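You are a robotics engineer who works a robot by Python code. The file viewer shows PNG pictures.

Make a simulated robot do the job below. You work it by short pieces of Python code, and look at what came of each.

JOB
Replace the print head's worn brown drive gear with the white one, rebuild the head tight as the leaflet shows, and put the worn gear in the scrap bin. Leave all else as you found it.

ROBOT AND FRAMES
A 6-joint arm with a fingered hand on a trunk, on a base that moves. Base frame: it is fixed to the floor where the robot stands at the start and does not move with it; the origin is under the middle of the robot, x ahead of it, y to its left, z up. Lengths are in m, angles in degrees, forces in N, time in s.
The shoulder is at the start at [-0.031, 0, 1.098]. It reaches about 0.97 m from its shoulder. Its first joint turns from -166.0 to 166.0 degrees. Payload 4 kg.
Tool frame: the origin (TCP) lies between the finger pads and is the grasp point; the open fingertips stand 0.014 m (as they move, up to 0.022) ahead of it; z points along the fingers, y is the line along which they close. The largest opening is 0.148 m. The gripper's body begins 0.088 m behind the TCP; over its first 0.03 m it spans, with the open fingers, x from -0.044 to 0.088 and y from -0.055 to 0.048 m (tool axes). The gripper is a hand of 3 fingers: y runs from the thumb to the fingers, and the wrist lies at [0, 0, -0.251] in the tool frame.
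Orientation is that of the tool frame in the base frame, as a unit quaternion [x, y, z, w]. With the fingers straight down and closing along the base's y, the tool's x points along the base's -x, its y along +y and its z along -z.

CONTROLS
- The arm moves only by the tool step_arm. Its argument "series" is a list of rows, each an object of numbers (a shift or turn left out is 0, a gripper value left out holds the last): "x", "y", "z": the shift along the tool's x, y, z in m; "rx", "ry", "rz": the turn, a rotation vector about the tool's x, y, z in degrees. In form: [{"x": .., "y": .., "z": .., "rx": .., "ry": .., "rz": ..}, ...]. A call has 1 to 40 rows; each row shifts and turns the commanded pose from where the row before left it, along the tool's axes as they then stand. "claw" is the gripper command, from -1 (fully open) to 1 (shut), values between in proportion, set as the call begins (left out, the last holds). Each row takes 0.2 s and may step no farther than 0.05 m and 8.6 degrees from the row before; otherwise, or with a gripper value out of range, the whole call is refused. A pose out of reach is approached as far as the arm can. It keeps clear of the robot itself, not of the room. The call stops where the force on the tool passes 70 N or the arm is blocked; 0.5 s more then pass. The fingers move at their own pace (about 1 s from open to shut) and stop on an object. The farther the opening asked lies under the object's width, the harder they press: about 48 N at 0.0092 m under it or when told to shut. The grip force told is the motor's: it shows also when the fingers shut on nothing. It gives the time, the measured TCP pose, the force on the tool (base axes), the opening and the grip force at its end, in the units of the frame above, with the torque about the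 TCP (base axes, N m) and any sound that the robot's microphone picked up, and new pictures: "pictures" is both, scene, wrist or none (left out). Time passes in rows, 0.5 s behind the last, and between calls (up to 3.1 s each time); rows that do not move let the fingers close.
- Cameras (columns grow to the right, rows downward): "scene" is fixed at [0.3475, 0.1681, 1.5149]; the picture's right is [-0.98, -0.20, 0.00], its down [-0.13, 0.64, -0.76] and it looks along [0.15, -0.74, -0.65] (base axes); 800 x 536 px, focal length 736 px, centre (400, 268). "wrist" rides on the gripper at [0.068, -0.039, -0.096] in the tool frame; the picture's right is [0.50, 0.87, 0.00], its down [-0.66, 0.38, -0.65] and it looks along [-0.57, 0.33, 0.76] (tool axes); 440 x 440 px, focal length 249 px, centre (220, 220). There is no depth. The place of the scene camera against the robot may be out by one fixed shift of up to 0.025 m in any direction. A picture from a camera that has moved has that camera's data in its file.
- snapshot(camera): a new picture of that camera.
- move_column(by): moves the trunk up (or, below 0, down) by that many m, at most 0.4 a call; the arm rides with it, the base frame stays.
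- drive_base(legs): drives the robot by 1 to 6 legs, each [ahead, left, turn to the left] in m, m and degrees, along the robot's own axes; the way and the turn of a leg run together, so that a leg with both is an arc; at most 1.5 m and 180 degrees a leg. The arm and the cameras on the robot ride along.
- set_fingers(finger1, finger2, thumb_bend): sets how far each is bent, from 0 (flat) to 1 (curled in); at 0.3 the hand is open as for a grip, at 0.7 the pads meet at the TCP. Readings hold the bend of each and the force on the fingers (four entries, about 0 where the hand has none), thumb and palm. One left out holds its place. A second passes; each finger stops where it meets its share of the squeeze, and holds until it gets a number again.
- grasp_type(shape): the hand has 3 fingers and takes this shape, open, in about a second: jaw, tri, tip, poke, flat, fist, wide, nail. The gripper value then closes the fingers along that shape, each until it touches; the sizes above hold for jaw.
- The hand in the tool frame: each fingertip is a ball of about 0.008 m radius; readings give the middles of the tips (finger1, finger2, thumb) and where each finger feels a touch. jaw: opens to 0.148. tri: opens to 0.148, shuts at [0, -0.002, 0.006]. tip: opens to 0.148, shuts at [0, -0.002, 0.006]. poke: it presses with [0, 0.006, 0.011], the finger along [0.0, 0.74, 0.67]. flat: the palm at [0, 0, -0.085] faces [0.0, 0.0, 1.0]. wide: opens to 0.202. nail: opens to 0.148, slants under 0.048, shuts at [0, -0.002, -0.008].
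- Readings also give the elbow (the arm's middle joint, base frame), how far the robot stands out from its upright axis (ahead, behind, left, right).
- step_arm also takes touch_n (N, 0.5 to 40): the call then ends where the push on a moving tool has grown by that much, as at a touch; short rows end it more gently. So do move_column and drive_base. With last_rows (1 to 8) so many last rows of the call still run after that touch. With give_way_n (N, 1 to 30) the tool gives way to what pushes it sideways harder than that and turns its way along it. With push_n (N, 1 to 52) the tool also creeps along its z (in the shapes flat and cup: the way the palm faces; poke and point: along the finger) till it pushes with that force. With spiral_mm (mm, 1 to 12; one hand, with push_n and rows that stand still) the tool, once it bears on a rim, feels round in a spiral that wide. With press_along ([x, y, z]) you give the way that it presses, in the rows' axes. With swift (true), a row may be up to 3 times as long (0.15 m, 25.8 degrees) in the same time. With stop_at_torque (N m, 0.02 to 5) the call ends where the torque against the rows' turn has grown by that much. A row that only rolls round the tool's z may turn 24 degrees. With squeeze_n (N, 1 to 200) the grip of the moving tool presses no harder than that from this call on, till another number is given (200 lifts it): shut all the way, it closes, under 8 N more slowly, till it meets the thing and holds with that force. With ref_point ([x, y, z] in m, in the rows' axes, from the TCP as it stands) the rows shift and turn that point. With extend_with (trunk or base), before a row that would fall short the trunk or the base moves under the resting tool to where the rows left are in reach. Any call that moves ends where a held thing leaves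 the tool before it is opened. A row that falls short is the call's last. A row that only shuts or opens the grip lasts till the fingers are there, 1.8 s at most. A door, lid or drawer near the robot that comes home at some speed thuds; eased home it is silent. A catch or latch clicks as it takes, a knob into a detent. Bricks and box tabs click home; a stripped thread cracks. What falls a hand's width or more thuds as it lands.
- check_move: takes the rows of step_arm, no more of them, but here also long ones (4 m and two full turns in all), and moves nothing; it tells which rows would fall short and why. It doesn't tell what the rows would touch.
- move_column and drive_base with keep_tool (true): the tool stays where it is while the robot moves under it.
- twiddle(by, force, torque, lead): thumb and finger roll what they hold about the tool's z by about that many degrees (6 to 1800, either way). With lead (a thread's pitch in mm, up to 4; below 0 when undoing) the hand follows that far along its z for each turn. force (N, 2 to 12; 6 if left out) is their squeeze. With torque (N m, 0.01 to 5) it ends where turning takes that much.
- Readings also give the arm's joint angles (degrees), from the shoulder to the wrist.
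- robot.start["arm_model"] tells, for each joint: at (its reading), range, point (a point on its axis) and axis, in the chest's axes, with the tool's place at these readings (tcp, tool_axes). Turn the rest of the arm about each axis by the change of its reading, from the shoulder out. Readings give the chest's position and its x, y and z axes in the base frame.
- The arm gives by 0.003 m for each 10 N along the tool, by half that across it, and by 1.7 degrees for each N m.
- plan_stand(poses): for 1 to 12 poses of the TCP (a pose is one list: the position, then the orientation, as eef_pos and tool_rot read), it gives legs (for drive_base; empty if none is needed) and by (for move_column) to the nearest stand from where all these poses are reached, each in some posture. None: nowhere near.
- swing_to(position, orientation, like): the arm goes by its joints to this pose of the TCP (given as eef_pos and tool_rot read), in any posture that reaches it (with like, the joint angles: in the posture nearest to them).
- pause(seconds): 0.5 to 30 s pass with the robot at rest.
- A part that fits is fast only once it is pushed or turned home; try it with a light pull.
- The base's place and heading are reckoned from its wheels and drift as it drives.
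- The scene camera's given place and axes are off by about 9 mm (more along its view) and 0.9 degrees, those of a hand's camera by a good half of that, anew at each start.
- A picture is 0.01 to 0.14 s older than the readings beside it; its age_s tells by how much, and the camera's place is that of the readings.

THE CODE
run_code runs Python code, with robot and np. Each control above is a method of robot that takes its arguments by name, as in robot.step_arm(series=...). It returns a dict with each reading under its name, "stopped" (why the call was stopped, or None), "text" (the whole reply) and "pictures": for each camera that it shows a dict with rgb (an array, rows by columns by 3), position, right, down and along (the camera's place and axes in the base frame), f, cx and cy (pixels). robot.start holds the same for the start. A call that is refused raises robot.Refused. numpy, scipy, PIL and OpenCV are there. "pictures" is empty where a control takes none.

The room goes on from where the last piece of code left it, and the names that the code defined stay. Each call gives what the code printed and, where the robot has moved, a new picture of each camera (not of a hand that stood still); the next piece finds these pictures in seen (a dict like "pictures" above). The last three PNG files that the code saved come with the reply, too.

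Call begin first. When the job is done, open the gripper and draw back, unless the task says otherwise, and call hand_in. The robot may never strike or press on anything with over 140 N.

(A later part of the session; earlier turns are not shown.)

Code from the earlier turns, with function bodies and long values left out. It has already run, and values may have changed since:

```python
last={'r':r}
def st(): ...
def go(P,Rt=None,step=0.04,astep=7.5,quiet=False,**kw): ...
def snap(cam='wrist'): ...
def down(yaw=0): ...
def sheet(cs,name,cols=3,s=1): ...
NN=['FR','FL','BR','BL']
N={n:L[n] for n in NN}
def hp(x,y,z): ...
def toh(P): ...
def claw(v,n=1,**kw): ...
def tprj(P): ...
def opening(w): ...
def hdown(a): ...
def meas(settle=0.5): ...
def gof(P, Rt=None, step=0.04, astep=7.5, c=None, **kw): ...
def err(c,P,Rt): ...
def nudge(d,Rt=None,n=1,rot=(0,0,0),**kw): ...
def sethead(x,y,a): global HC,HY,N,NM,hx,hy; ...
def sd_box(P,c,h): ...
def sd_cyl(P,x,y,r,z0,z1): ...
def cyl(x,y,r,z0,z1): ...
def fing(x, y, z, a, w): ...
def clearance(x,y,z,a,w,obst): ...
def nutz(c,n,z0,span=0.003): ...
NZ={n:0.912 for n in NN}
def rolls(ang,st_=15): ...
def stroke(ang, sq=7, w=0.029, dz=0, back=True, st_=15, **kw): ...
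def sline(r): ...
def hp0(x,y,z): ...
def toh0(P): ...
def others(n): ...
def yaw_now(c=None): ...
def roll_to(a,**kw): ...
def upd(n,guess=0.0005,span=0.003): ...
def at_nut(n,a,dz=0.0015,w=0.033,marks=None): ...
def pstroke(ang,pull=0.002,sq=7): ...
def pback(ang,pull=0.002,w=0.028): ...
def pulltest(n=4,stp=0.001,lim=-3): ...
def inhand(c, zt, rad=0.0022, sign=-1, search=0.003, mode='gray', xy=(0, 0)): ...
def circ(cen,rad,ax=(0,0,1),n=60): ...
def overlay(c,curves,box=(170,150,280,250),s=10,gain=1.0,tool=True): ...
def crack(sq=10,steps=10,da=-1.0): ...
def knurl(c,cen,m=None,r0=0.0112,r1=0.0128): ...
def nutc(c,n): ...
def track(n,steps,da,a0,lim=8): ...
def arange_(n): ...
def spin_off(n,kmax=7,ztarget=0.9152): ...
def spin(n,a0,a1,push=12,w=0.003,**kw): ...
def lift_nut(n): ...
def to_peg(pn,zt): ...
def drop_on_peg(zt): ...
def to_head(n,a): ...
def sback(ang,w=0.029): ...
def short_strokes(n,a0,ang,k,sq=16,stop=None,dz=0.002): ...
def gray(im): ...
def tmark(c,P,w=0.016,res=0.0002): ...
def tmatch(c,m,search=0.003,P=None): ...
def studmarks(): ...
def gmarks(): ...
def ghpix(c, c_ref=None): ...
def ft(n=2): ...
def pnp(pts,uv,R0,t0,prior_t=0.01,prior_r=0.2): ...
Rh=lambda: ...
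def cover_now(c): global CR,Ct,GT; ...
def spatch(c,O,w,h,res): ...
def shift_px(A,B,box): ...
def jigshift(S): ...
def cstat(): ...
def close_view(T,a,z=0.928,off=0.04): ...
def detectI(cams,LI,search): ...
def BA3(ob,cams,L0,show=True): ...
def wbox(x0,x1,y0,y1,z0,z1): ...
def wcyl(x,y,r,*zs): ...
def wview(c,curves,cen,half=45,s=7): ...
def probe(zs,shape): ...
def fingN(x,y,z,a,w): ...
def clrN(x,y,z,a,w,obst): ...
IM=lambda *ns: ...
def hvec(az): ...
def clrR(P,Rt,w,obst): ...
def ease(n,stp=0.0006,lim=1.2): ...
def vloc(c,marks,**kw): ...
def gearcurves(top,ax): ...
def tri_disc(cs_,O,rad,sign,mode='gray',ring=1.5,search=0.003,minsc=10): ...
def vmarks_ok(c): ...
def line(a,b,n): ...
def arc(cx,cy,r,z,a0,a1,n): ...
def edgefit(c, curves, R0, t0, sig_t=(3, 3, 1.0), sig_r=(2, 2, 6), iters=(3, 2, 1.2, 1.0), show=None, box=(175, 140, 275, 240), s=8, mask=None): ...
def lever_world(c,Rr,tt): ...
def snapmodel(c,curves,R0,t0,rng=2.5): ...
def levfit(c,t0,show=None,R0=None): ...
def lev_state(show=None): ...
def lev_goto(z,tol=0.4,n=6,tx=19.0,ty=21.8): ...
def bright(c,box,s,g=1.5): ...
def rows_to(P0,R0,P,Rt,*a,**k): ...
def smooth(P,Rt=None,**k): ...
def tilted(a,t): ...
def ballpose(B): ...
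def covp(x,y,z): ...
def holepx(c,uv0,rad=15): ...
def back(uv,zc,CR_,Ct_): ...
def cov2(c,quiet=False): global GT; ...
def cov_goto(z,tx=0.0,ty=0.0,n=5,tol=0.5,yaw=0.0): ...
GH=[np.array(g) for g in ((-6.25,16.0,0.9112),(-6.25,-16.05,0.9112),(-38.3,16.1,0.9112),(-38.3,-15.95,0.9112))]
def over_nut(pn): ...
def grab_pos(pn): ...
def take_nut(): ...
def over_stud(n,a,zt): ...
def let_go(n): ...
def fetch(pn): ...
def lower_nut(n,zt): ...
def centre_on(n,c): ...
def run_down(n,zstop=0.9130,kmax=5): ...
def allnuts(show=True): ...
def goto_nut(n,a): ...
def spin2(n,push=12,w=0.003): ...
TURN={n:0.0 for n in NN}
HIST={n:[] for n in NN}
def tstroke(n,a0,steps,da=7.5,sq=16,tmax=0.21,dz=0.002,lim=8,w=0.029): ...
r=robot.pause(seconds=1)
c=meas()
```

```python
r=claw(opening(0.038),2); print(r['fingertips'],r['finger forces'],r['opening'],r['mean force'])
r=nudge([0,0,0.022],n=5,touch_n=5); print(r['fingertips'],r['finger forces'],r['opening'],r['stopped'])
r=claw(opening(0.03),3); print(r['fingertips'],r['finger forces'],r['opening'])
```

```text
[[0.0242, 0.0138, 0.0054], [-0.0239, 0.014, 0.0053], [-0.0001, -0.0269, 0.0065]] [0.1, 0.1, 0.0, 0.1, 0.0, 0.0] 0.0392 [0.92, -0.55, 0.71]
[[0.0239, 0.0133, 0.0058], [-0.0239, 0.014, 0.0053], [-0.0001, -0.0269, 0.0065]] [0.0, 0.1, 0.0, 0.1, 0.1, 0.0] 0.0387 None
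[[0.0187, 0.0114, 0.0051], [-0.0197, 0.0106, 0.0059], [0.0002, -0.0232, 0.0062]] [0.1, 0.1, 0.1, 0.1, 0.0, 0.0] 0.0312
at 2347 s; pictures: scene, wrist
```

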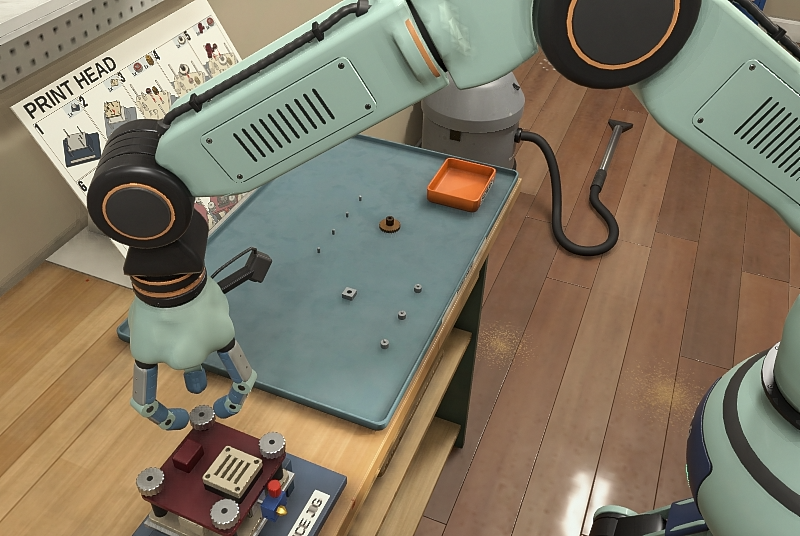

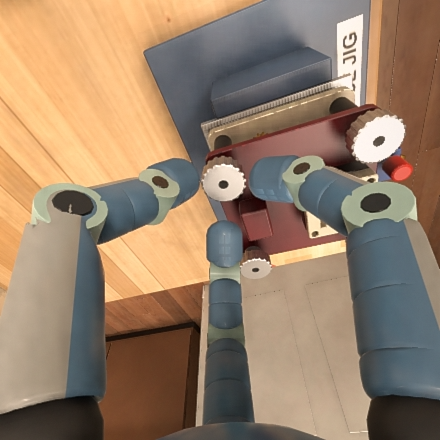

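```python
def tipang(r):
    t=np.array(r['fingertips']); a=np.degrees(np.arctan2(t[:,1],t[:,0])); return np.round((a-[30,150,-90]+180)%360-180,0).tolist(),np.round(np.hypot(t[:,0],t[:,1])*1000,1).tolist(),np.round(t[:,2]*1000,1).tolist()
def dstroke(n,a0,steps,da=5,sq=15,dz=0.002,w=0.032,tmax=0.22,lim=7,verbose=True):
    mk=others(n); P=np.r_[N[n][:2],NZ[n]+dz]
    c=vloc(meas(),mk); e,a=err(c,P,hdown(a0))
    for i in range(3):
        if np.linalg.norm(e*[1,1,0.6])>0.7 or abs(a[2])>1:
            gof(P,hdown(a0),c=c,touch_n=4,step=0.005); c=vloc(meas(),mk); e,a=err(c,P,hdown(a0))
    ph0=knurl(c,nutc(c,n),18)[0]; phs=ph0
    r=claw(1,3,squeeze_n=sq); tot=0; T=[]; done=0; why=''; fmax=0
    c=meas(); ph=knurl(c,nutc(c,n),18)[0]; tot+=(ph-ph0+10)%20-10; ph0=ph
    if verbose: print('e',np.round(e,1),'grip',tipang(st()),round(tot,1))
    for i in range(steps):
        r=robot.step_arm(series=[dict(rz=da)]); last['r']=r; done+=da
        c=meas(); s_=st(); T.append((r['wrist_torque'][2]+s_['wrist_torque'][2])/2); ph=knurl(c,nutc(c,n),18)[0]
        tot+=((ph-ph0+da/2+10)%20-10)-da/2; ph0=ph; f=np.linalg.norm(s_['mean force']); fmax=max(fmax,f); ta=tipang(s_)
        if verbose: print(done,'nut %.1f T %.3f'%(-tot,T[-1]),ta,[s_['finger forces'][i] for i in (0,1,4)],s_['mean force'])
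        if 'sound' in r['text'] or 'heard' in r['text']: why='sound '+r['text']; break
        if f>lim or r['stopped']: why='side force'; break
        if max(np.abs(ta[0]))>22: why='finger yields'; break
        if len(T)>=2 and np.mean(T[-2:])>=tmax: why='torque'; break
    r=robot.step_arm(series=[dict(rz=-2),dict(rz=-2),dict(rz=-1),{},{}],claw=opening(w)); last['r']=r
    r=claw(opening(w),2)
    if max(r['finger forces'])>0.6: r=claw(opening(w+0.005),2); print('opened wider',r['finger forces'])
    if done>5.5: r=robot.step_arm(series=rolls(-(done-5),14)); last['r']=r
    c=meas(); ph=knurl(c,nutc(c,n),18)[0]; tot+=(ph-ph0+10)%20-10
    TURN[n]+=-tot; HIST[n].append((round(TURN[n]),round(float(np.mean(T[-2:])),3)))
    print(n,'wrist',done,'nut %.1f total %.0f'%(-tot,TURN[n]),'T',np.round(T,2),'Fmax %.1f'%fmax,ta[0],why)
    return np.mean(T[-2:]),-tot,why
c=at_nut('BR',35,dz=0.002,w=0.031)
dstroke('BR',35,7)
```

```text
err mm [ 0.0678 -0.0607  0.2136] [ 0.3641  0.0333 -0.2435] nv 3
e [ 0.1 -0.1  0.2] grip ([-1.0, -2.0, 0.0], [17.3, 17.6, 18.0], [5.2, 5.1, 5.8]) -0.4
5 nut 0.2 T 0.055 ([-2.0, -5.0, 1.0], [16.6, 18.0, 16.9], [5.6, 5.2, 5.2]) [12.4, 13.1, 12.7] [-0.11, 0.17, 0.38]
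10 nut 0.9 T 0.150 ([-0.0, -5.0, 1.0], [16.6, 18.0, 16.9], [3.8, 5.2, 5.2]) [12.9, 14.2, 13.3] [0.3, -0.7, -0.35]
15 nut 2.5 T 0.205 ([-2.0, -2.0, 1.0], [17.0, 17.5, 16.9], [5.1, 5.4, 5.2]) [14.2, 14.5, 12.9] [-1.21, -0.65, 0.3]
20 nut 7.3 T 0.150 ([5.0, 11.0, -1.0], [18.6, 17.0, 15.8], [4.9, 5.5, 5.1]) [16.0, 13.3, 10.7] [-1.48, -4.67, 0.21]
25 nut 7.0 T 0.100 ([0.0, 4.0, 1.0], [18.1, 16.5, 15.3], [5.0, 4.5, 5.4]) [16.7, 14.2, 10.1] [1.34, -5.31, -0.06]
30 nut 7.5 T 0.120 ([-6.0, -2.0, 1.0], [19.2, 16.6, 15.3], [6.2, 5.6, 5.4]) [18.0, 14.0, 9.4] [-0.09, -5.61, 0.06]
35 nut 7.0 T 0.070 ([46.0, -10.0, -1.0], [17.0, 14.9, 17.1], [2.8, 4.9, 5.3]) [11.9, 10.5, 12.7] [5.65, -2.4, 0.03]
BR wrist 35 nut 6.1 total 110 T [0.06 0.15 0.2  0.15 0.1  0.12 0.07] Fmax 6.1 [46.0, -10.0, -1.0] finger yields
at 2365 s; pictures: scene, wrist
```

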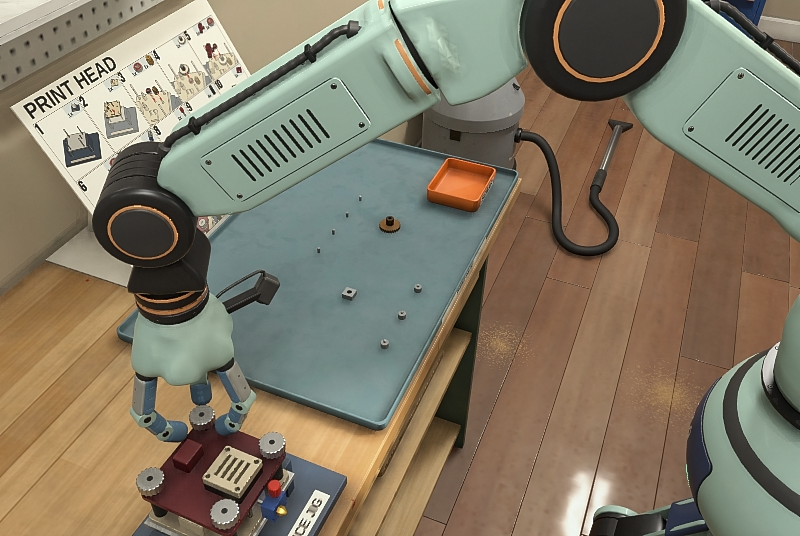

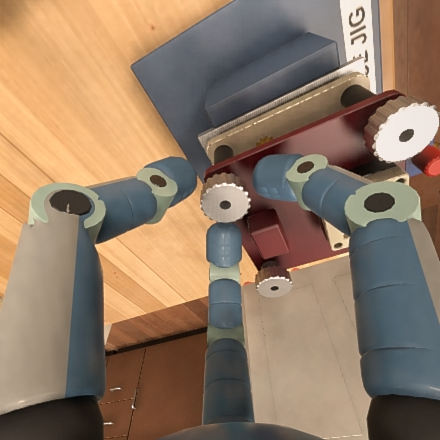

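```python
def qstroke(n,a0,ang=21,sq=15,dz=0.002,w=0.029,lim=7):
    mk=others(n); P=np.r_[N[n][:2],NZ[n]+dz]
    c=vloc(meas(),mk); e,a=err(c,P,hdown(a0))
    for i in range(3):
        if np.linalg.norm(e*[1,1,0.6])>0.75 or abs(a[2])>1:
            gof(P,hdown(a0),c=c,touch_n=4,step=0.005); c=vloc(meas(),mk); e,a=err(c,P,hdown(a0))
    ph0=knurl(c,nutc(c,n),18)[0]
    claw(1,2,squeeze_n=sq); tot=0; T=[]; done=0; why=''; fmax=0; k=int(np.ceil(ang/7.01)); da=ang/k
    for i in range(k):
        r=robot.step_arm(series=[dict(rz=da)]); last['r']=r; done+=da
        c=meas(); s_=st(); T.append((r['wrist_torque'][2]+s_['wrist_torque'][2])/2); ph=knurl(c,nutc(c,n),18)[0]
        tot+=((ph-ph0+da/2+10)%20-10)-da/2; ph0=ph; f=np.linalg.norm(s_['mean force']); fmax=max(fmax,f); ta=tipang(s_)
        if 'sound' in r['text'] or 'heard' in r['text']: why='sound '+r['text']; break
        if f>lim or r['stopped']: why='side force'; break
        if max(np.abs(ta[0]))>16: why='finger yields'; break
        if i and T[-1]<max(T)-0.05: why='slip'; break
    r=robot.step_arm(series=[dict(rz=-2),dict(rz=-2),dict(rz=-1),{},{}],claw=opening(w)); last['r']=r
    if max(r['finger forces'])>0.6 or max(np.abs(tipang(r)[0]))>8:
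        r=claw(opening(w),2)
        if max(r['finger forces'])>0.6 or max(np.abs(tipang(r)[0]))>8:
            print('stuck',r['finger forces'],tipang(r)); r=claw(opening(w+0.004),2); print(r['finger forces'],tipang(r)); why+=' stuck'
    if done>5.5: r=robot.step_arm(series=rolls(-(done-5),14)); last['r']=r
    c=meas(); ph=knurl(c,nutc(c,n),18)[0]; tot+=(ph-ph0+10)%20-10
    TURN[n]+=-tot; HIST[n].append((round(TURN[n]),round(float(max(T)),3)))
    print(n,'e',np.round(e,1),'wrist %.0f'%done,'nut %.1f total %.0f'%(-tot,TURN[n]),'T',np.round(T,2),'Fmax %.1f'%fmax,ta[0],why)
    return max(T),-tot,why
c=at_nut('FL',-30,dz=0.002,w=0.029)
for k in range(4):
    t,d,why=qstroke('FL',-30)
    if why or t>0.19: break
```

```text
err mm [ 0.1448 -0.5587 -0.2311] [-0.0026  0.4064  0.0423] nv 3
FL e [ 0.2 -0.6 -0.3] wrist 21 nut 13.7 total 14 T [0.08 0.08 0.1 ] Fmax 4.3 [-6.0, 1.0, 0.0] 
FL e [-1.4  0.7  0.8] wrist 21 nut 15.8 total 29 T [0.1  0.12 0.09] Fmax 2.6 [-2.0, -2.0, -1.0] 
FL e [ 0.4  0.1 -0.3] wrist 21 nut 11.7 total 41 T [0.07 0.12 0.14] Fmax 3.6 [-4.0, -4.0, -1.0] 
FL e [ 0.1  0.1 -0.3] wrist 21 nut 11.2 total 52 T [0.06 0.13 0.14] Fmax 4.5 [1.0, 3.0, -1.0]
at 2414 s; pictures: scene, wrist
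```

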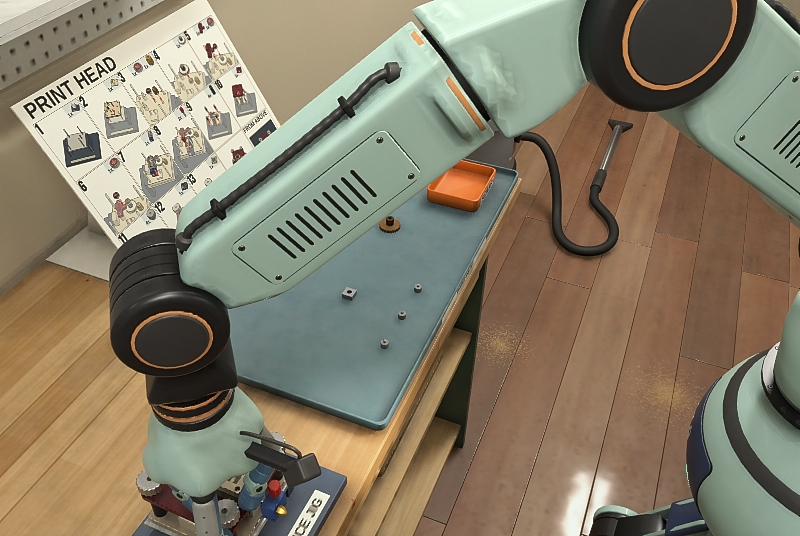

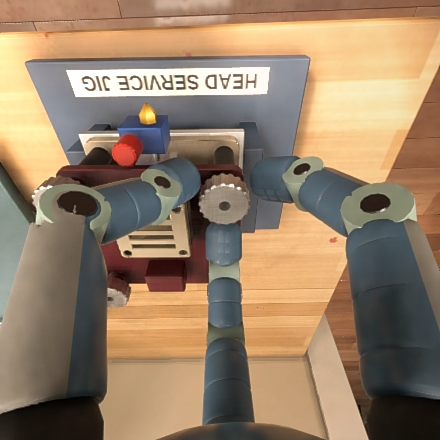

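```python
for k in range(6):
    t,d,why=qstroke('FL',-30)
    if why or t>0.195 or d<2.5: break
```

```text
FL e [ 0.2 -0.2 -0.5] wrist 21 nut 10.6 total 63 T [0.02 0.18 0.16] Fmax 3.0 [-1.0, 3.0, 1.0] 
FL e [-0.  -0.2  0.4] wrist 21 nut 12.2 total 75 T [0.07 0.16 0.15] Fmax 1.8 [3.0, -1.0, -0.0] 
FL e [-0.1 -0.3 -0.5] wrist 21 nut 4.9 total 80 T [0.08 0.16 0.14] Fmax 3.4 [11.0, -5.0, -3.0] 
FL e [ 0.8 -1.  -0.6] wrist 21 nut -0.5 total 80 T [0.06 0.14 0.15] Fmax 4.1 [14.0, -1.0, -1.0]
at 2452 s; pictures: scene, wrist
```

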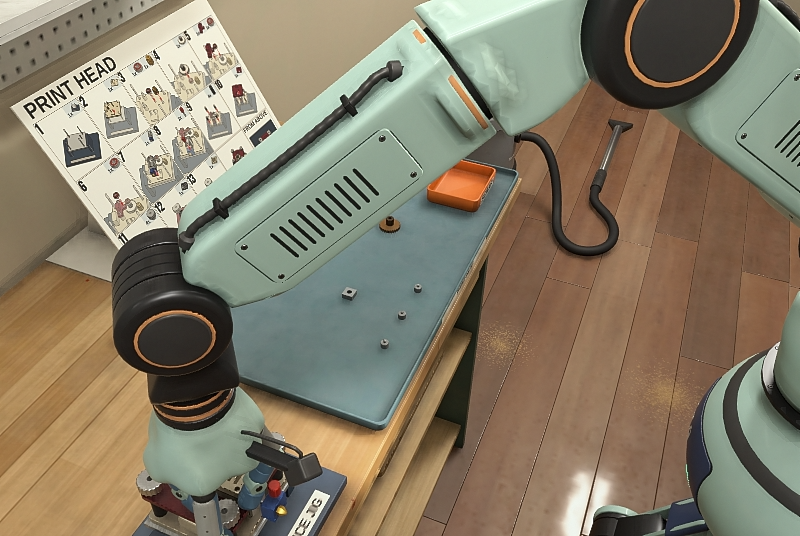

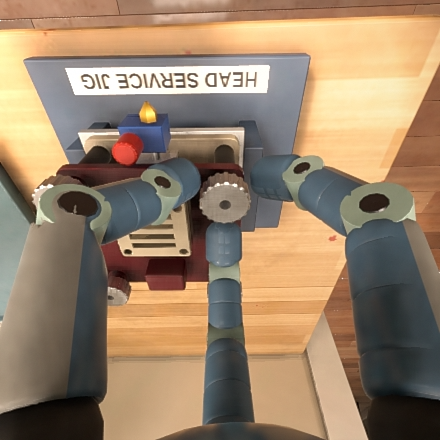

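```python
for k in range(4):
    t,d,why=qstroke('FL',-30,ang=18,sq=18)
    if why or t>0.205: break
print(jigshift(snap('scene')))
```

```text
FL e [-0.1 -0.1  0.4] wrist 18 nut 6.8 total 86 T [0.09 0.12 0.16] Fmax 3.8 [-5.0, 3.0, 0.0] 
FL e [-0.4  0.4  0. ] wrist 18 nut 9.1 total 96 T [0.06 0.12 0.18] Fmax 1.9 [-5.0, 1.0, -0.0] 
FL e [ 0.  -0.1 -0.3] wrist 18 nut 1.0 total 96 T [0.09 0.07 0.14] Fmax 3.1 [-11.0, -10.0, -0.0] 
FL e [-0.2  0.3 -0.6] wrist 18 nut -0.0 total 96 T [0.08 0.04 0.1 ] Fmax 3.6 [-1.0, -5.0, -3.0] 
[([-2.5, 0.6], 0.96), ([-3.1, 1.1], 0.97)]
at 2490 s; pictures: scene, wrist
```

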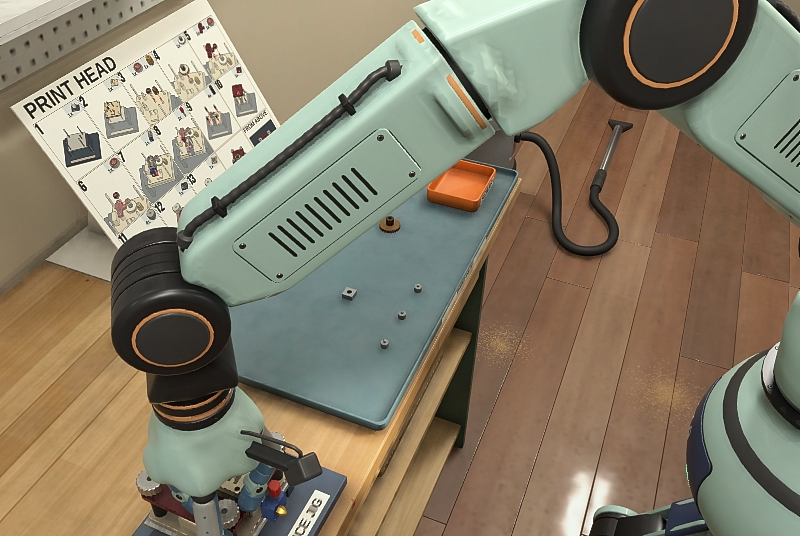

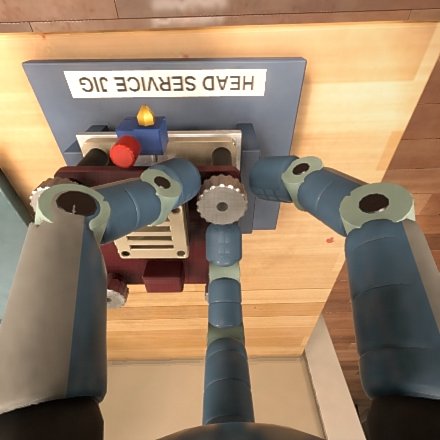

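```python
for k in range(3):
    t,d,why=qstroke('FL',-29,ang=24,sq=17)
    if 'stuck' in why or 'side' in why or 'sound' in why or t>0.195: break
print(HIST)
```

```text
FL e [-0.3  0.1  1.2] wrist 12 nut 0.2 total 97 T [0.12 0.03] Fmax 3.0 [-4.0, -5.0, 0.0] slip
FL e [-0.3 -0.2  0.3] wrist 24 nut 7.6 total 104 T [0.08 0.11 0.11 0.2 ] Fmax 2.9 [1.0, 0.0, -3.0] 
FL e [ 0.5 -0.2  0.2] wrist 24 nut 10.1 total 114 T [0.04 0.14 0.18 0.18] Fmax 6.1 [-2.0, 3.0, 1.0] 
{'FR': [], 'FL': [(14, 0.1), (29, 0.12), (41, 0.14), (52, 0.14), (63, 0.175), (75, 0.16), (80, 0.16), (80, 0.15), (86, 0.155), (96, 0.175), (96, 0.14), (96, 0.105), (97, 0.115), (104, 0.195), (114, 0.185)], 'BR': [(77, 0.107), (104, 0.125), (110, 0.095)], 'BL': []}
at 2518 s; pictures: scene, wrist
```

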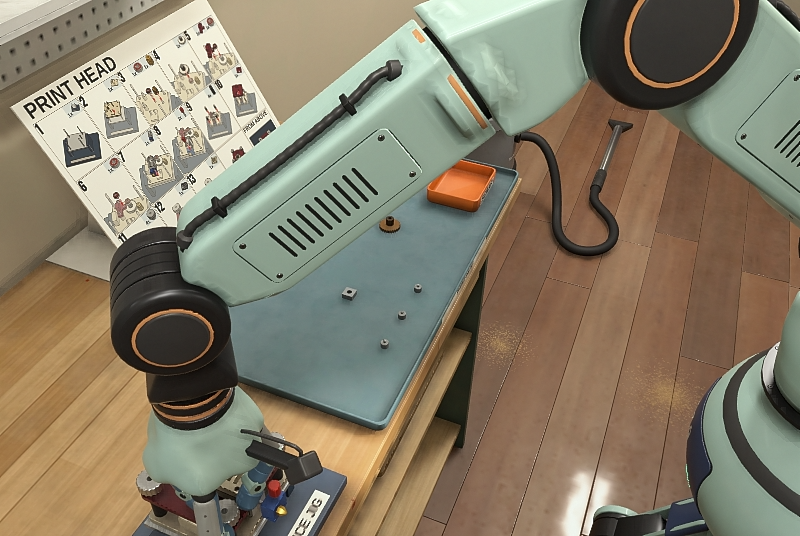

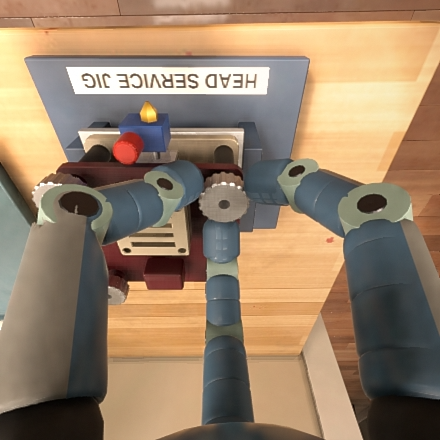

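```python
print(st()['finger forces'],tipang(st()),st()['opening'])
def leave(w=0.033):
    r=claw(opening(w),2); print(r['finger forces'],tipang(r))
    r=nudge([0,0,0.022],n=5,touch_n=4); print(r['finger forces'],r['stopped'])
    assert not r['stopped']
leave()
c=at_nut('BL',-50,dz=0.002,w=0.030)
for k in range(3):
    t,d,why=qstroke('BL',-50,ang=42,sq=15,w=0.031)
    if why or t>0.15: break
```

```text
[0.6, 1.0, 0.1, 0.0, 0.3, 0.0] ([2.0, 5.0, 0.0], [20.0, 18.0, 20.7], [4.0, 4.9, 4.8]) 0.0282
[0.1, 0.1, 0.0, 0.0, 0.0, 0.0] ([-1.0, 3.0, 0.0], [20.5, 19.8, 23.3], [4.0, 3.9, 4.9])
[0.1, 0.0, 0.0, 0.0, 0.1, 0.1] None
err mm [ 0.2593 -0.4728  0.4075] [-0.2596 -0.0734 -0.0075] nv 3
BL e [ 0.2 -0.6  0.3] wrist 42 nut 36.9 total 37 T [0.04 0.04 0.06 0.02 0.08 0.06] Fmax 4.6 [1.0, 1.0, 0.0] 
BL e [-0.1 -0.2  0.3] wrist 42 nut 36.3 total 73 T [0.03 0.06 0.12 0.11 0.12 0.1 ] Fmax 4.2 [-2.0, 1.0, -2.0] 
BL e [-0.6 -0.2  0. ] wrist 35 nut 24.1 total 97 T [0.08 0.12 0.14 0.15 0.18] Fmax 2.3 [19.0, -1.0, 0.0] finger yields
at 2568 s; pictures: scene, wrist
```

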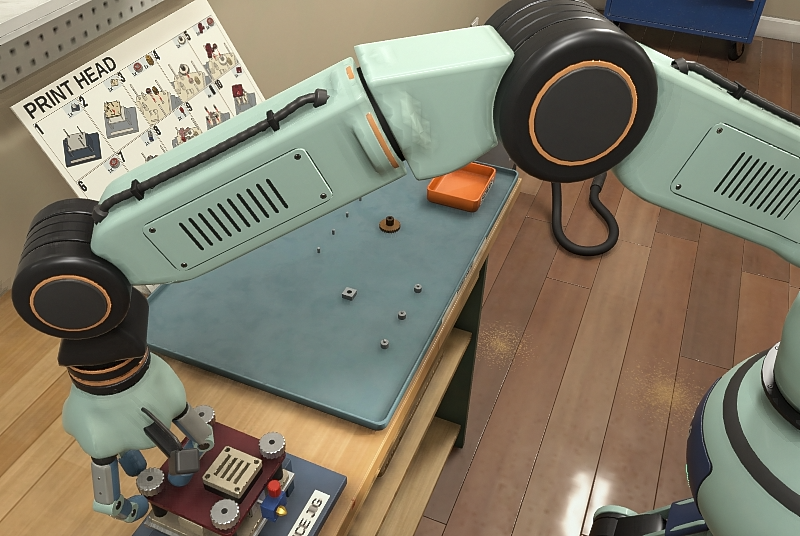

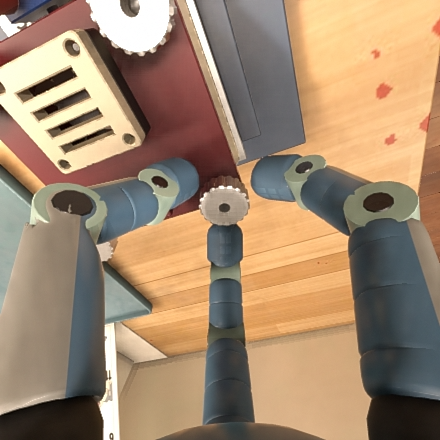

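```python
def finish(n,a0,w,kmax=6,ang=24,sq=17,goal=0.19):
    hit=0
    for k in range(kmax):
        t,d,why=qstroke(n,a0,ang=ang,sq=sq,w=w)
        if 'stuck' in why or 'side' in why or 'sound' in why: break
        if t>=goal: hit+=1
        if hit>=2 or t>0.215: break
finish('BL',-58,0.031)
```

```text
vloc jump ignored [-0.9 -0.6  2. ]
BL e [ 0.2 -0.6  0.4] wrist 24 nut 11.9 total 109 T [0.08 0.12 0.18 0.18] Fmax 3.1 [1.0, -4.0, -1.0] 
vloc jump ignored [0.3 0.6 2.2]
BL e [ 0.2  0.6 -0.9] wrist 18 nut 1.4 total 111 T [0.04 0.15 0.06] Fmax 3.2 [-6.0, -5.0, -0.0] slip
vloc jump ignored [-0.6 -0.   2.3]
BL e [-1.3 -0.3  2.3] wrist 24 nut 10.2 total 121 T [0.08 0.16 0.2  0.2 ] Fmax 3.9 [-0.0, 0.0, 1.0] 
BL e [-0.4 -0.1  0.9] wrist 24 nut 8.1 total 129 T [0.06 0.14 0.2  0.16] Fmax 3.4 [21.0, -1.0, 1.0] finger yields
at 2614 s; pictures: scene, wrist
```

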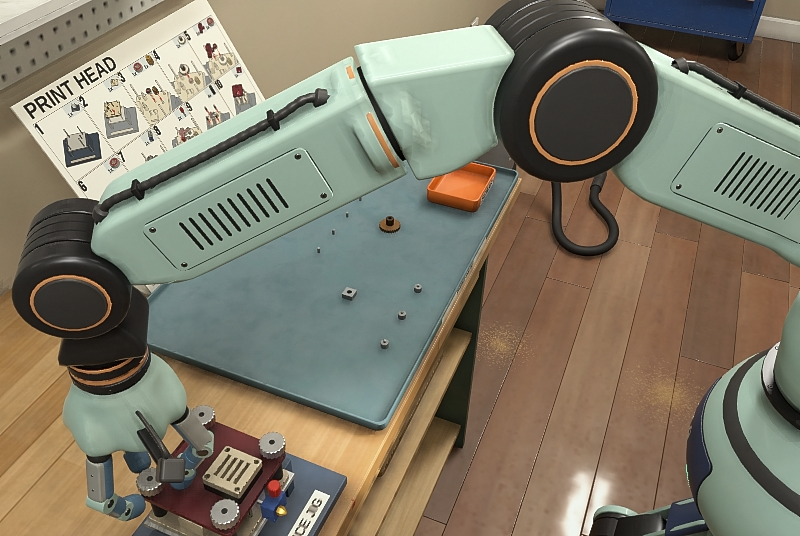

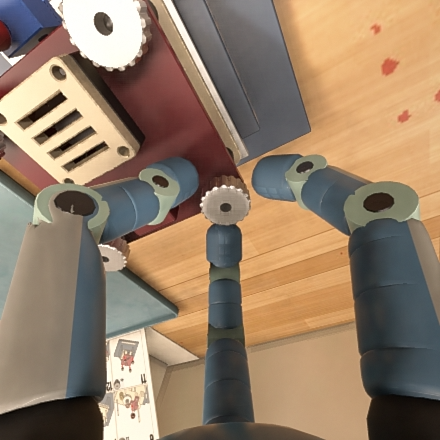

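```python
leave()
c=at_nut('FR',-4.5,dz=0.002,w=0.029)
for k in range(5):
    t,d,why=qstroke('FR',-4.5,ang=23,sq=15)
    if why or t>0.16: break
```

```text
[0.1, 0.0, 0.0, 0.0, 0.0, 0.0] ([-1.0, 1.0, -0.0], [24.4, 24.0, 24.2], [5.5, 5.6, 6.1])
[0.0, 0.0, 0.1, 0.0, 0.0, 0.0] None
err mm [-0.4053 -0.0667 -0.3513] [-0.1767  0.112  -0.0339] nv 5
FR e [-0.4 -0.1 -0.2] wrist 23 nut 22.3 total 22 T [0.03 0.   0.02 0.03] Fmax 0.8 [1.0, 1.0, 0.0] 
FR e [-0.5 -0.3 -0.6] wrist 23 nut 16.4 total 39 T [0.02 0.05 0.05 0.06] Fmax 2.8 [-5.0, 3.0, -0.0] 
FR e [-0.1  0.2 -0.2] wrist 23 nut 18.3 total 57 T [0.08 0.05 0.08 0.09] Fmax 1.0 [4.0, -3.0, 0.0] 
FR e [-0.1 -0.2  0.2] wrist 23 nut 16.8 total 74 T [0.04 0.08 0.09 0.14] Fmax 3.5 [5.0, 0.0, -1.0] 
FR e [-0.6 -0.3 -0.1] wrist 23 nut 13.5 total 87 T [0.05 0.12 0.11 0.14] Fmax 3.9 [3.0, 0.0, -0.0]
at 2675 s; pictures: scene, wrist
```

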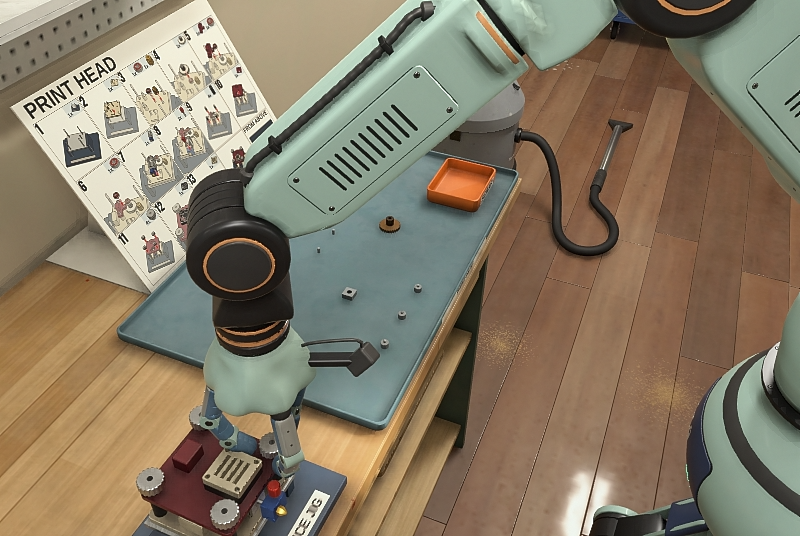

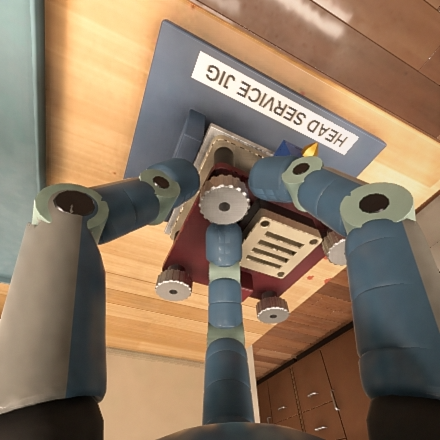

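```python
finish('FR',-4.5,0.029,kmax=8,ang=23)
print(jigshift(snap('scene')))
```

```text
FR e [-0.1 -0.2 -0.4] wrist 23 nut 16.8 total 104 T [0.08 0.1  0.14 0.14] Fmax 2.7 [-1.0, -0.0, 3.0] 
FR e [-0.  -0.1 -0.5] wrist 23 nut 3.4 total 108 T [0.08 0.06 0.1  0.13] Fmax 3.2 [-2.0, -2.0, -1.0] 
FR e [-0.5  0.  -0.1] wrist 17 nut 1.7 total 109 T [0.08 0.12 0.06] Fmax 2.6 [-6.0, -4.0, -0.0] slip
FR e [-0.5 -0.3  0.3] wrist 23 nut 10.3 total 120 T [0.12 0.16 0.18 0.16] Fmax 4.2 [-3.0, -2.0, -2.0] 
FR e [-0.5  0.2 -0.5] wrist 23 nut 6.8 total 126 T [0.04 0.09 0.18 0.22] Fmax 5.0 [-10.0, 4.0, -2.0] 
[([-2.5, 0.6], 0.96), ([-3.1, 1.1], 0.97)]
at 2721 s; pictures: scene, wrist
```

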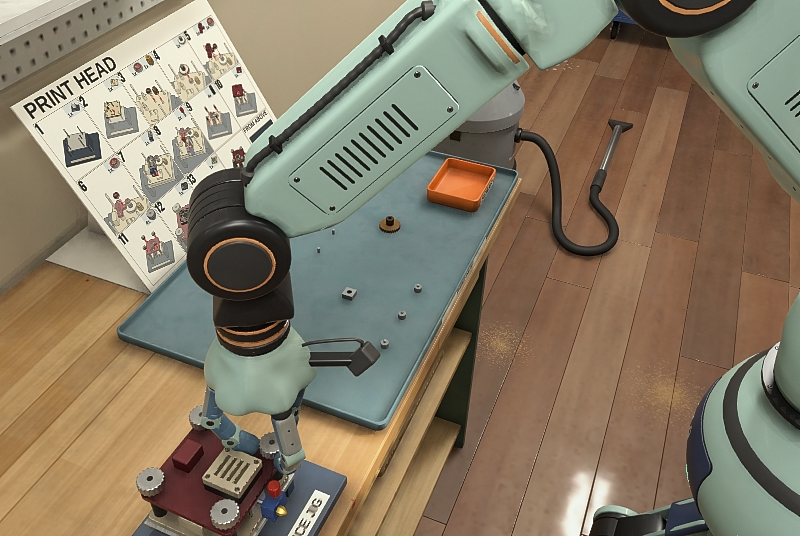

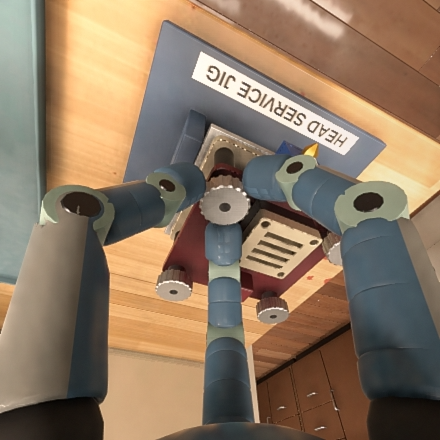

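```python
print(st()['finger forces'],tipang(st()))
r=claw(opening(0.033),2); r=claw(opening(0.029),2); print(r['finger forces'],tipang(r))
finish('FR',-4.5,0.029,kmax=3,ang=23)
leave()
c=at_nut('BR',32,dz=0.002,w=0.031)
finish('BR',32,0.031,kmax=4,ang=24)
```

```text
[0.0, 0.4, 0.0, 0.0, 1.0, 0.0] ([-6.0, 3.0, -1.0], [20.1, 19.6, 19.6], [4.4, 3.5, 5.5])
[0.0, 0.5, 0.0, 0.1, 0.0, 0.1] ([1.0, 1.0, -1.0], [23.9, 23.1, 23.2], [6.1, 6.5, 5.7])
FR e [-0.4 -0.5 -0.3] wrist 23 nut 1.2 total 128 T [0.06 0.14 0.19 0.18] Fmax 4.3 [-8.0, 7.0, 1.0] 
stuck [0.1, 0.1, 0.1, 0.1, 0.1, 0.0] ([-1.0, 16.0, 0.0], [19.7, 21.4, 20.2], [5.9, 5.0, 5.0])
[0.0, 0.1, 0.1, 0.0, 0.0, 0.0] ([0.0, 2.0, -3.0], [24.7, 25.1, 24.1], [6.3, 6.5, 6.6])
FR e [-0.5 -0.2  0.2] wrist 17 nut 0.5 total 128 T [0.05 0.15 0.2 ] Fmax 2.0 [-5.0, 17.0, 0.0] finger yields stuck
[0.0, 1.5, 0.1, 0.0, 0.0, 0.0] ([0.0, 2.0, -3.0], [24.7, 25.1, 24.1], [6.3, 6.5, 6.6])
[0.0, 0.0, 0.0, 0.0, 0.0, 0.1] None
err mm [-0.308   0.0955 -0.1306] [ 0.2654 -0.1352  0.0133] nv 2
BR e [-0.3  0.1 -0.1] wrist 24 nut 15.2 total 125 T [0.04 0.14 0.2  0.23] Fmax 2.3 [4.0, -0.0, 1.0]
at 2765 s; pictures: scene, wrist
```

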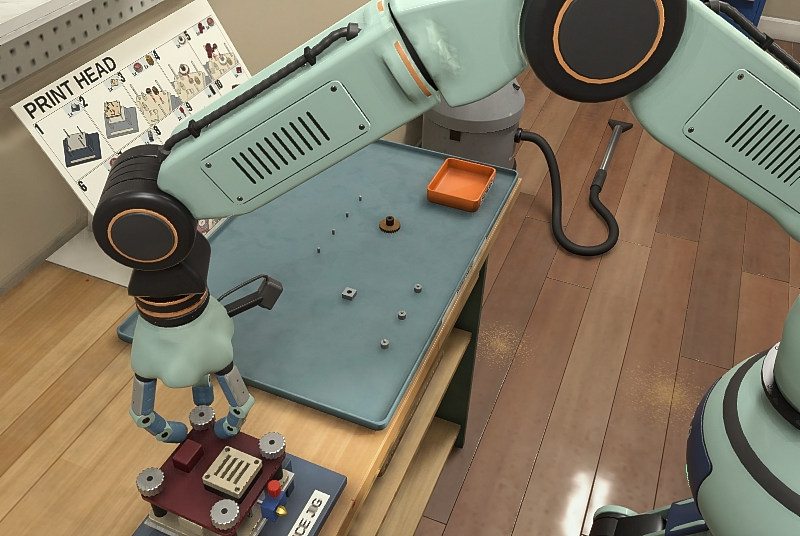

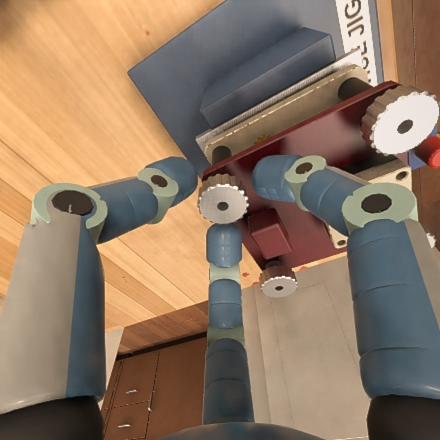

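```python
leave()
c=at_nut('FL',-29.5,dz=0.002,w=0.029)
finish('FL',-29.5,0.029,kmax=3,ang=23)
leave(0.032)
out,vs=allnuts(); print(jigshift(snap('scene')))
for g in GH:
    O,e=tri_disc(vs,hp(*g),0.002,-1,minsc=25); print(g,np.round(toh(O),4),e)
```

```text
[0.0, 0.0, 0.0, 0.1, 0.0, 0.0] ([-2.0, 2.0, -1.0], [24.7, 24.5, 25.0], [6.3, 6.6, 6.2])
[0.0, 0.0, 0.0, 0.1, 0.0, 0.1] None
err mm [0.0893 0.0365 1.1837] [0.0933 0.0189 0.0609] nv 2
FL e [ 0.1  0.1 -0.2] wrist 23 nut 10.8 total 125 T [0.1  0.14 0.14 0.18] Fmax 5.0 [-1.0, 2.0, -0.0] 
FL e [ 0.2  0.3 -0.2] wrist 23 nut 8.8 total 134 T [0.04 0.12 0.16 0.18] Fmax 2.8 [5.0, -3.0, 0.0] 
FL e [-0.2  0.2  0.9] wrist 23 nut 2.2 total 136 T [0.07 0.14 0.1  0.21] Fmax 3.5 [-7.0, -6.0, -0.0] 
[0.0, 0.0, 0.1, 0.0, 0.0, 0.0] ([1.0, 2.0, 1.0], [24.0, 24.1, 23.9], [6.4, 6.6, 6.0])
[0.1, 0.0, 0.1, 0.1, 0.0, 0.0] None
FR [-40.3421 -40.573    0.9121] [0.2, 0.2, 0.1, 0.2]
FL [-40.31    39.5226   0.9123] [0.1, 0.2, 0.5, 0.4]
BR [ 39.4125 -40.1828   0.9125] [0.1, 0.3, 0.2]
BL [39.286  39.4085  0.9126] [0.0, 0.0, 0.0]
[3, 4, 4, 4]
[([-2.4, 0.8], 0.96), ([-3.1, 1.1], 0.97)]
[-6.25   16.      0.9112] [-6.1496 15.9085  0.9111] [0.1, 0.1, 0.1, 0.0]
[ -6.25   -16.05     0.9112] [ -6.4352 -16.1041   0.9113] [0.0, 0.1, 0.0, 0.1]
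[-38.3     16.1      0.9112] [-38.143   16.3312   0.9116] [0.3, 0.3, 0.0, 0.1]
[-38.3    -15.95     0.9112] [-38.3316 -15.8015   0.9112] [0.1, 0.0, 0.1, 0.1]
at 2818 s; pictures: scene, wrist, a.png
```

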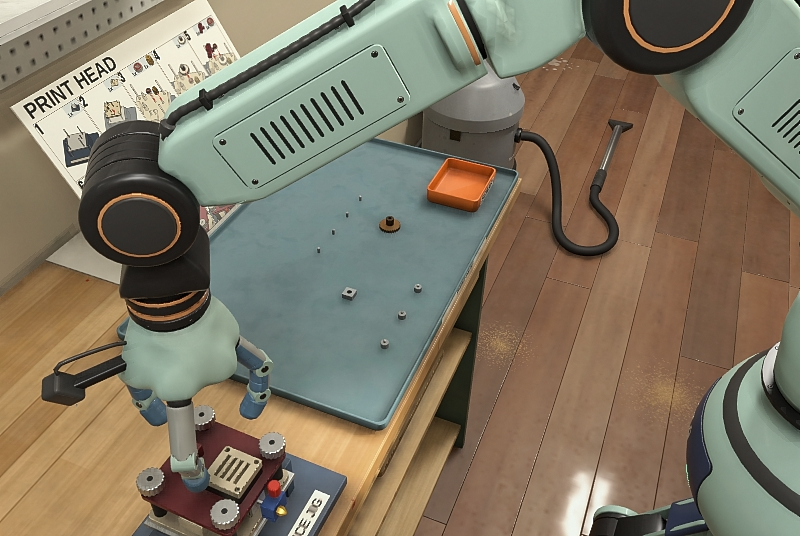

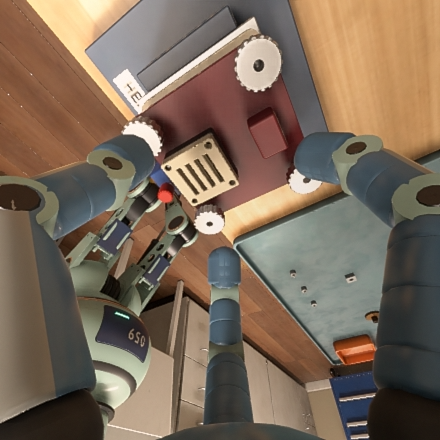

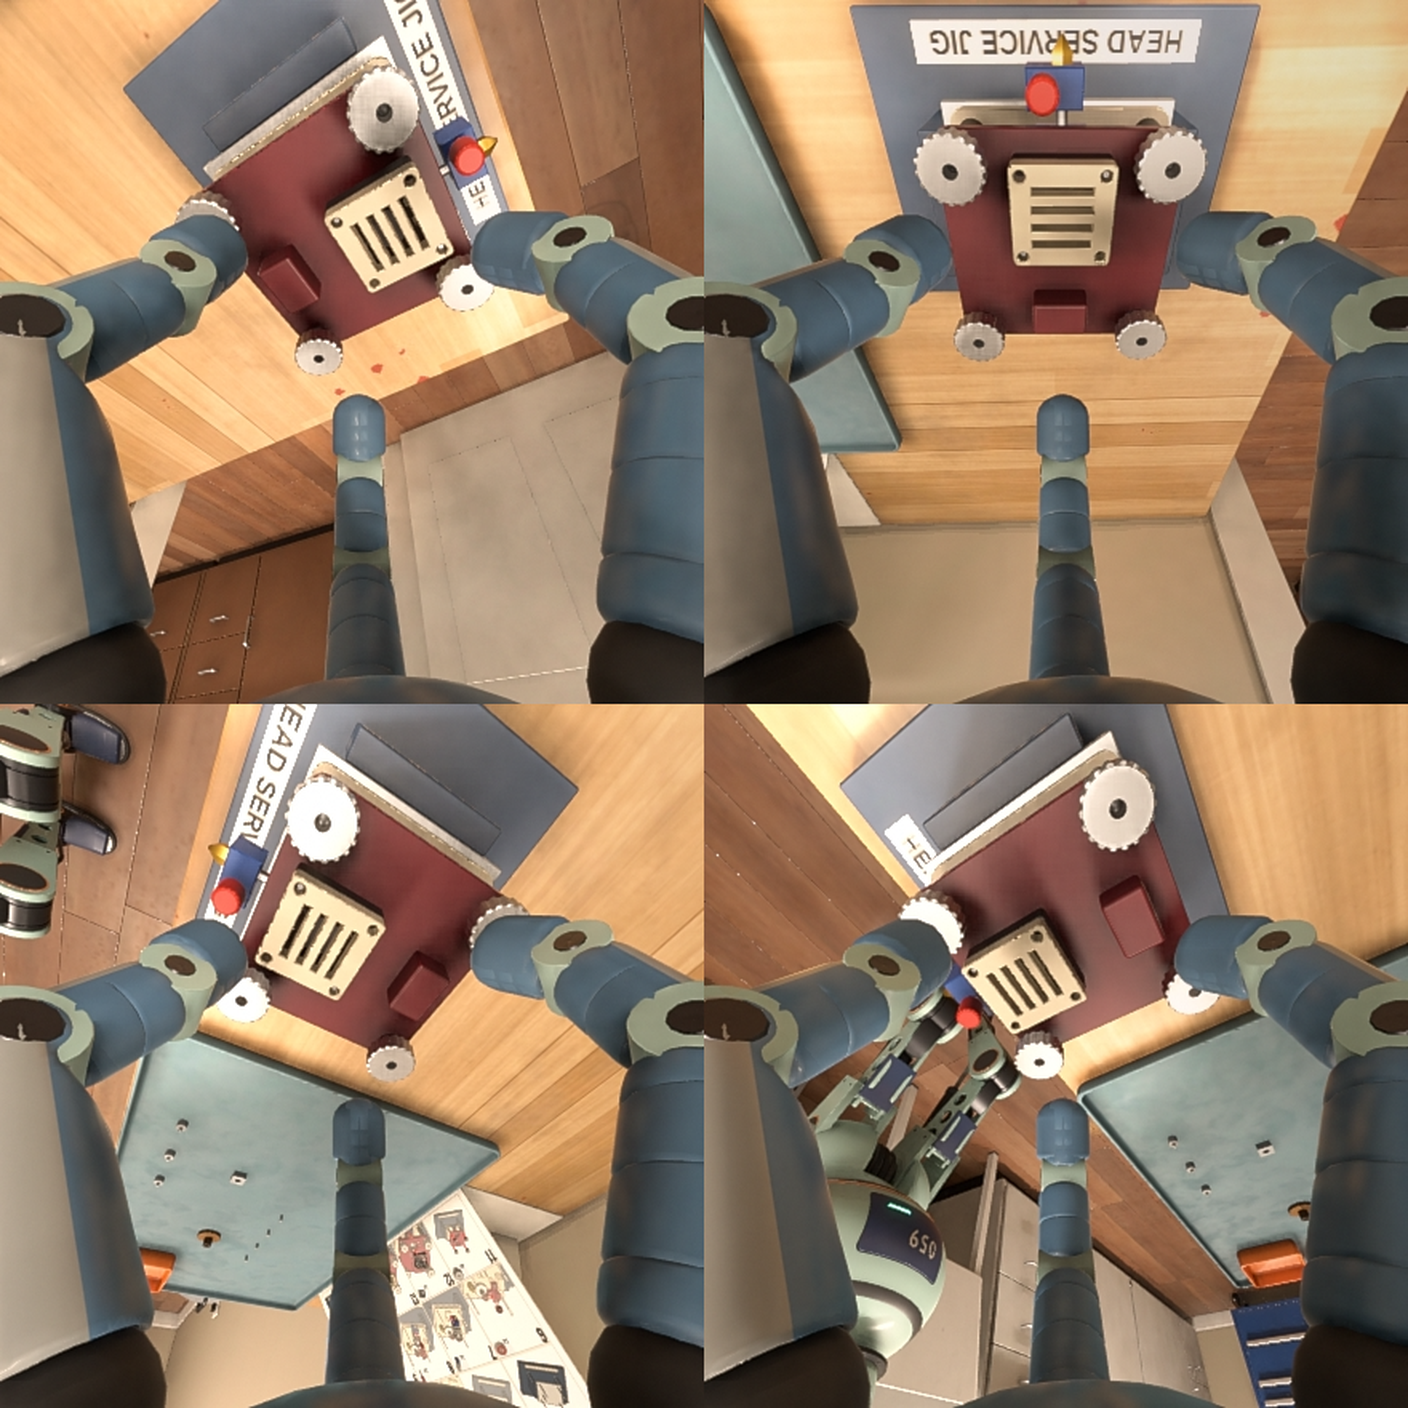

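```python
nudge([0,0,0.01],n=1)
roll_to(-90)
go([0.58,-0.5,0.97],down(-110),quiet=True)
vb=[]
for P_,yw in (((0.46,-0.86,0.90),-120),((0.49,-0.89,0.90),-170),((0.44,-0.88,0.90),-70)):
    smooth(P_,down(yw),vmax=0.03); vb.append(meas()); print(st()['joint angles'],st()['eef_pos'])
sheet(vb,'a.png',cols=3,s=1.5)
```

```text
[35.9, 44.3, 0.0, 72.2, 6.0, 56.8, -19.1] [0.4565, -0.8576, 0.8966]
[35.9, 52.5, 0.0, 55.0, 5.7, 65.8, 31.9] [0.4905, -0.8916, 0.902]
[38.5, 44.9, 0.0, 71.4, 6.5, 57.0, -71.9] [0.4398, -0.881, 0.8983]
at 2835 s; pictures: scene, wrist, a.png
```

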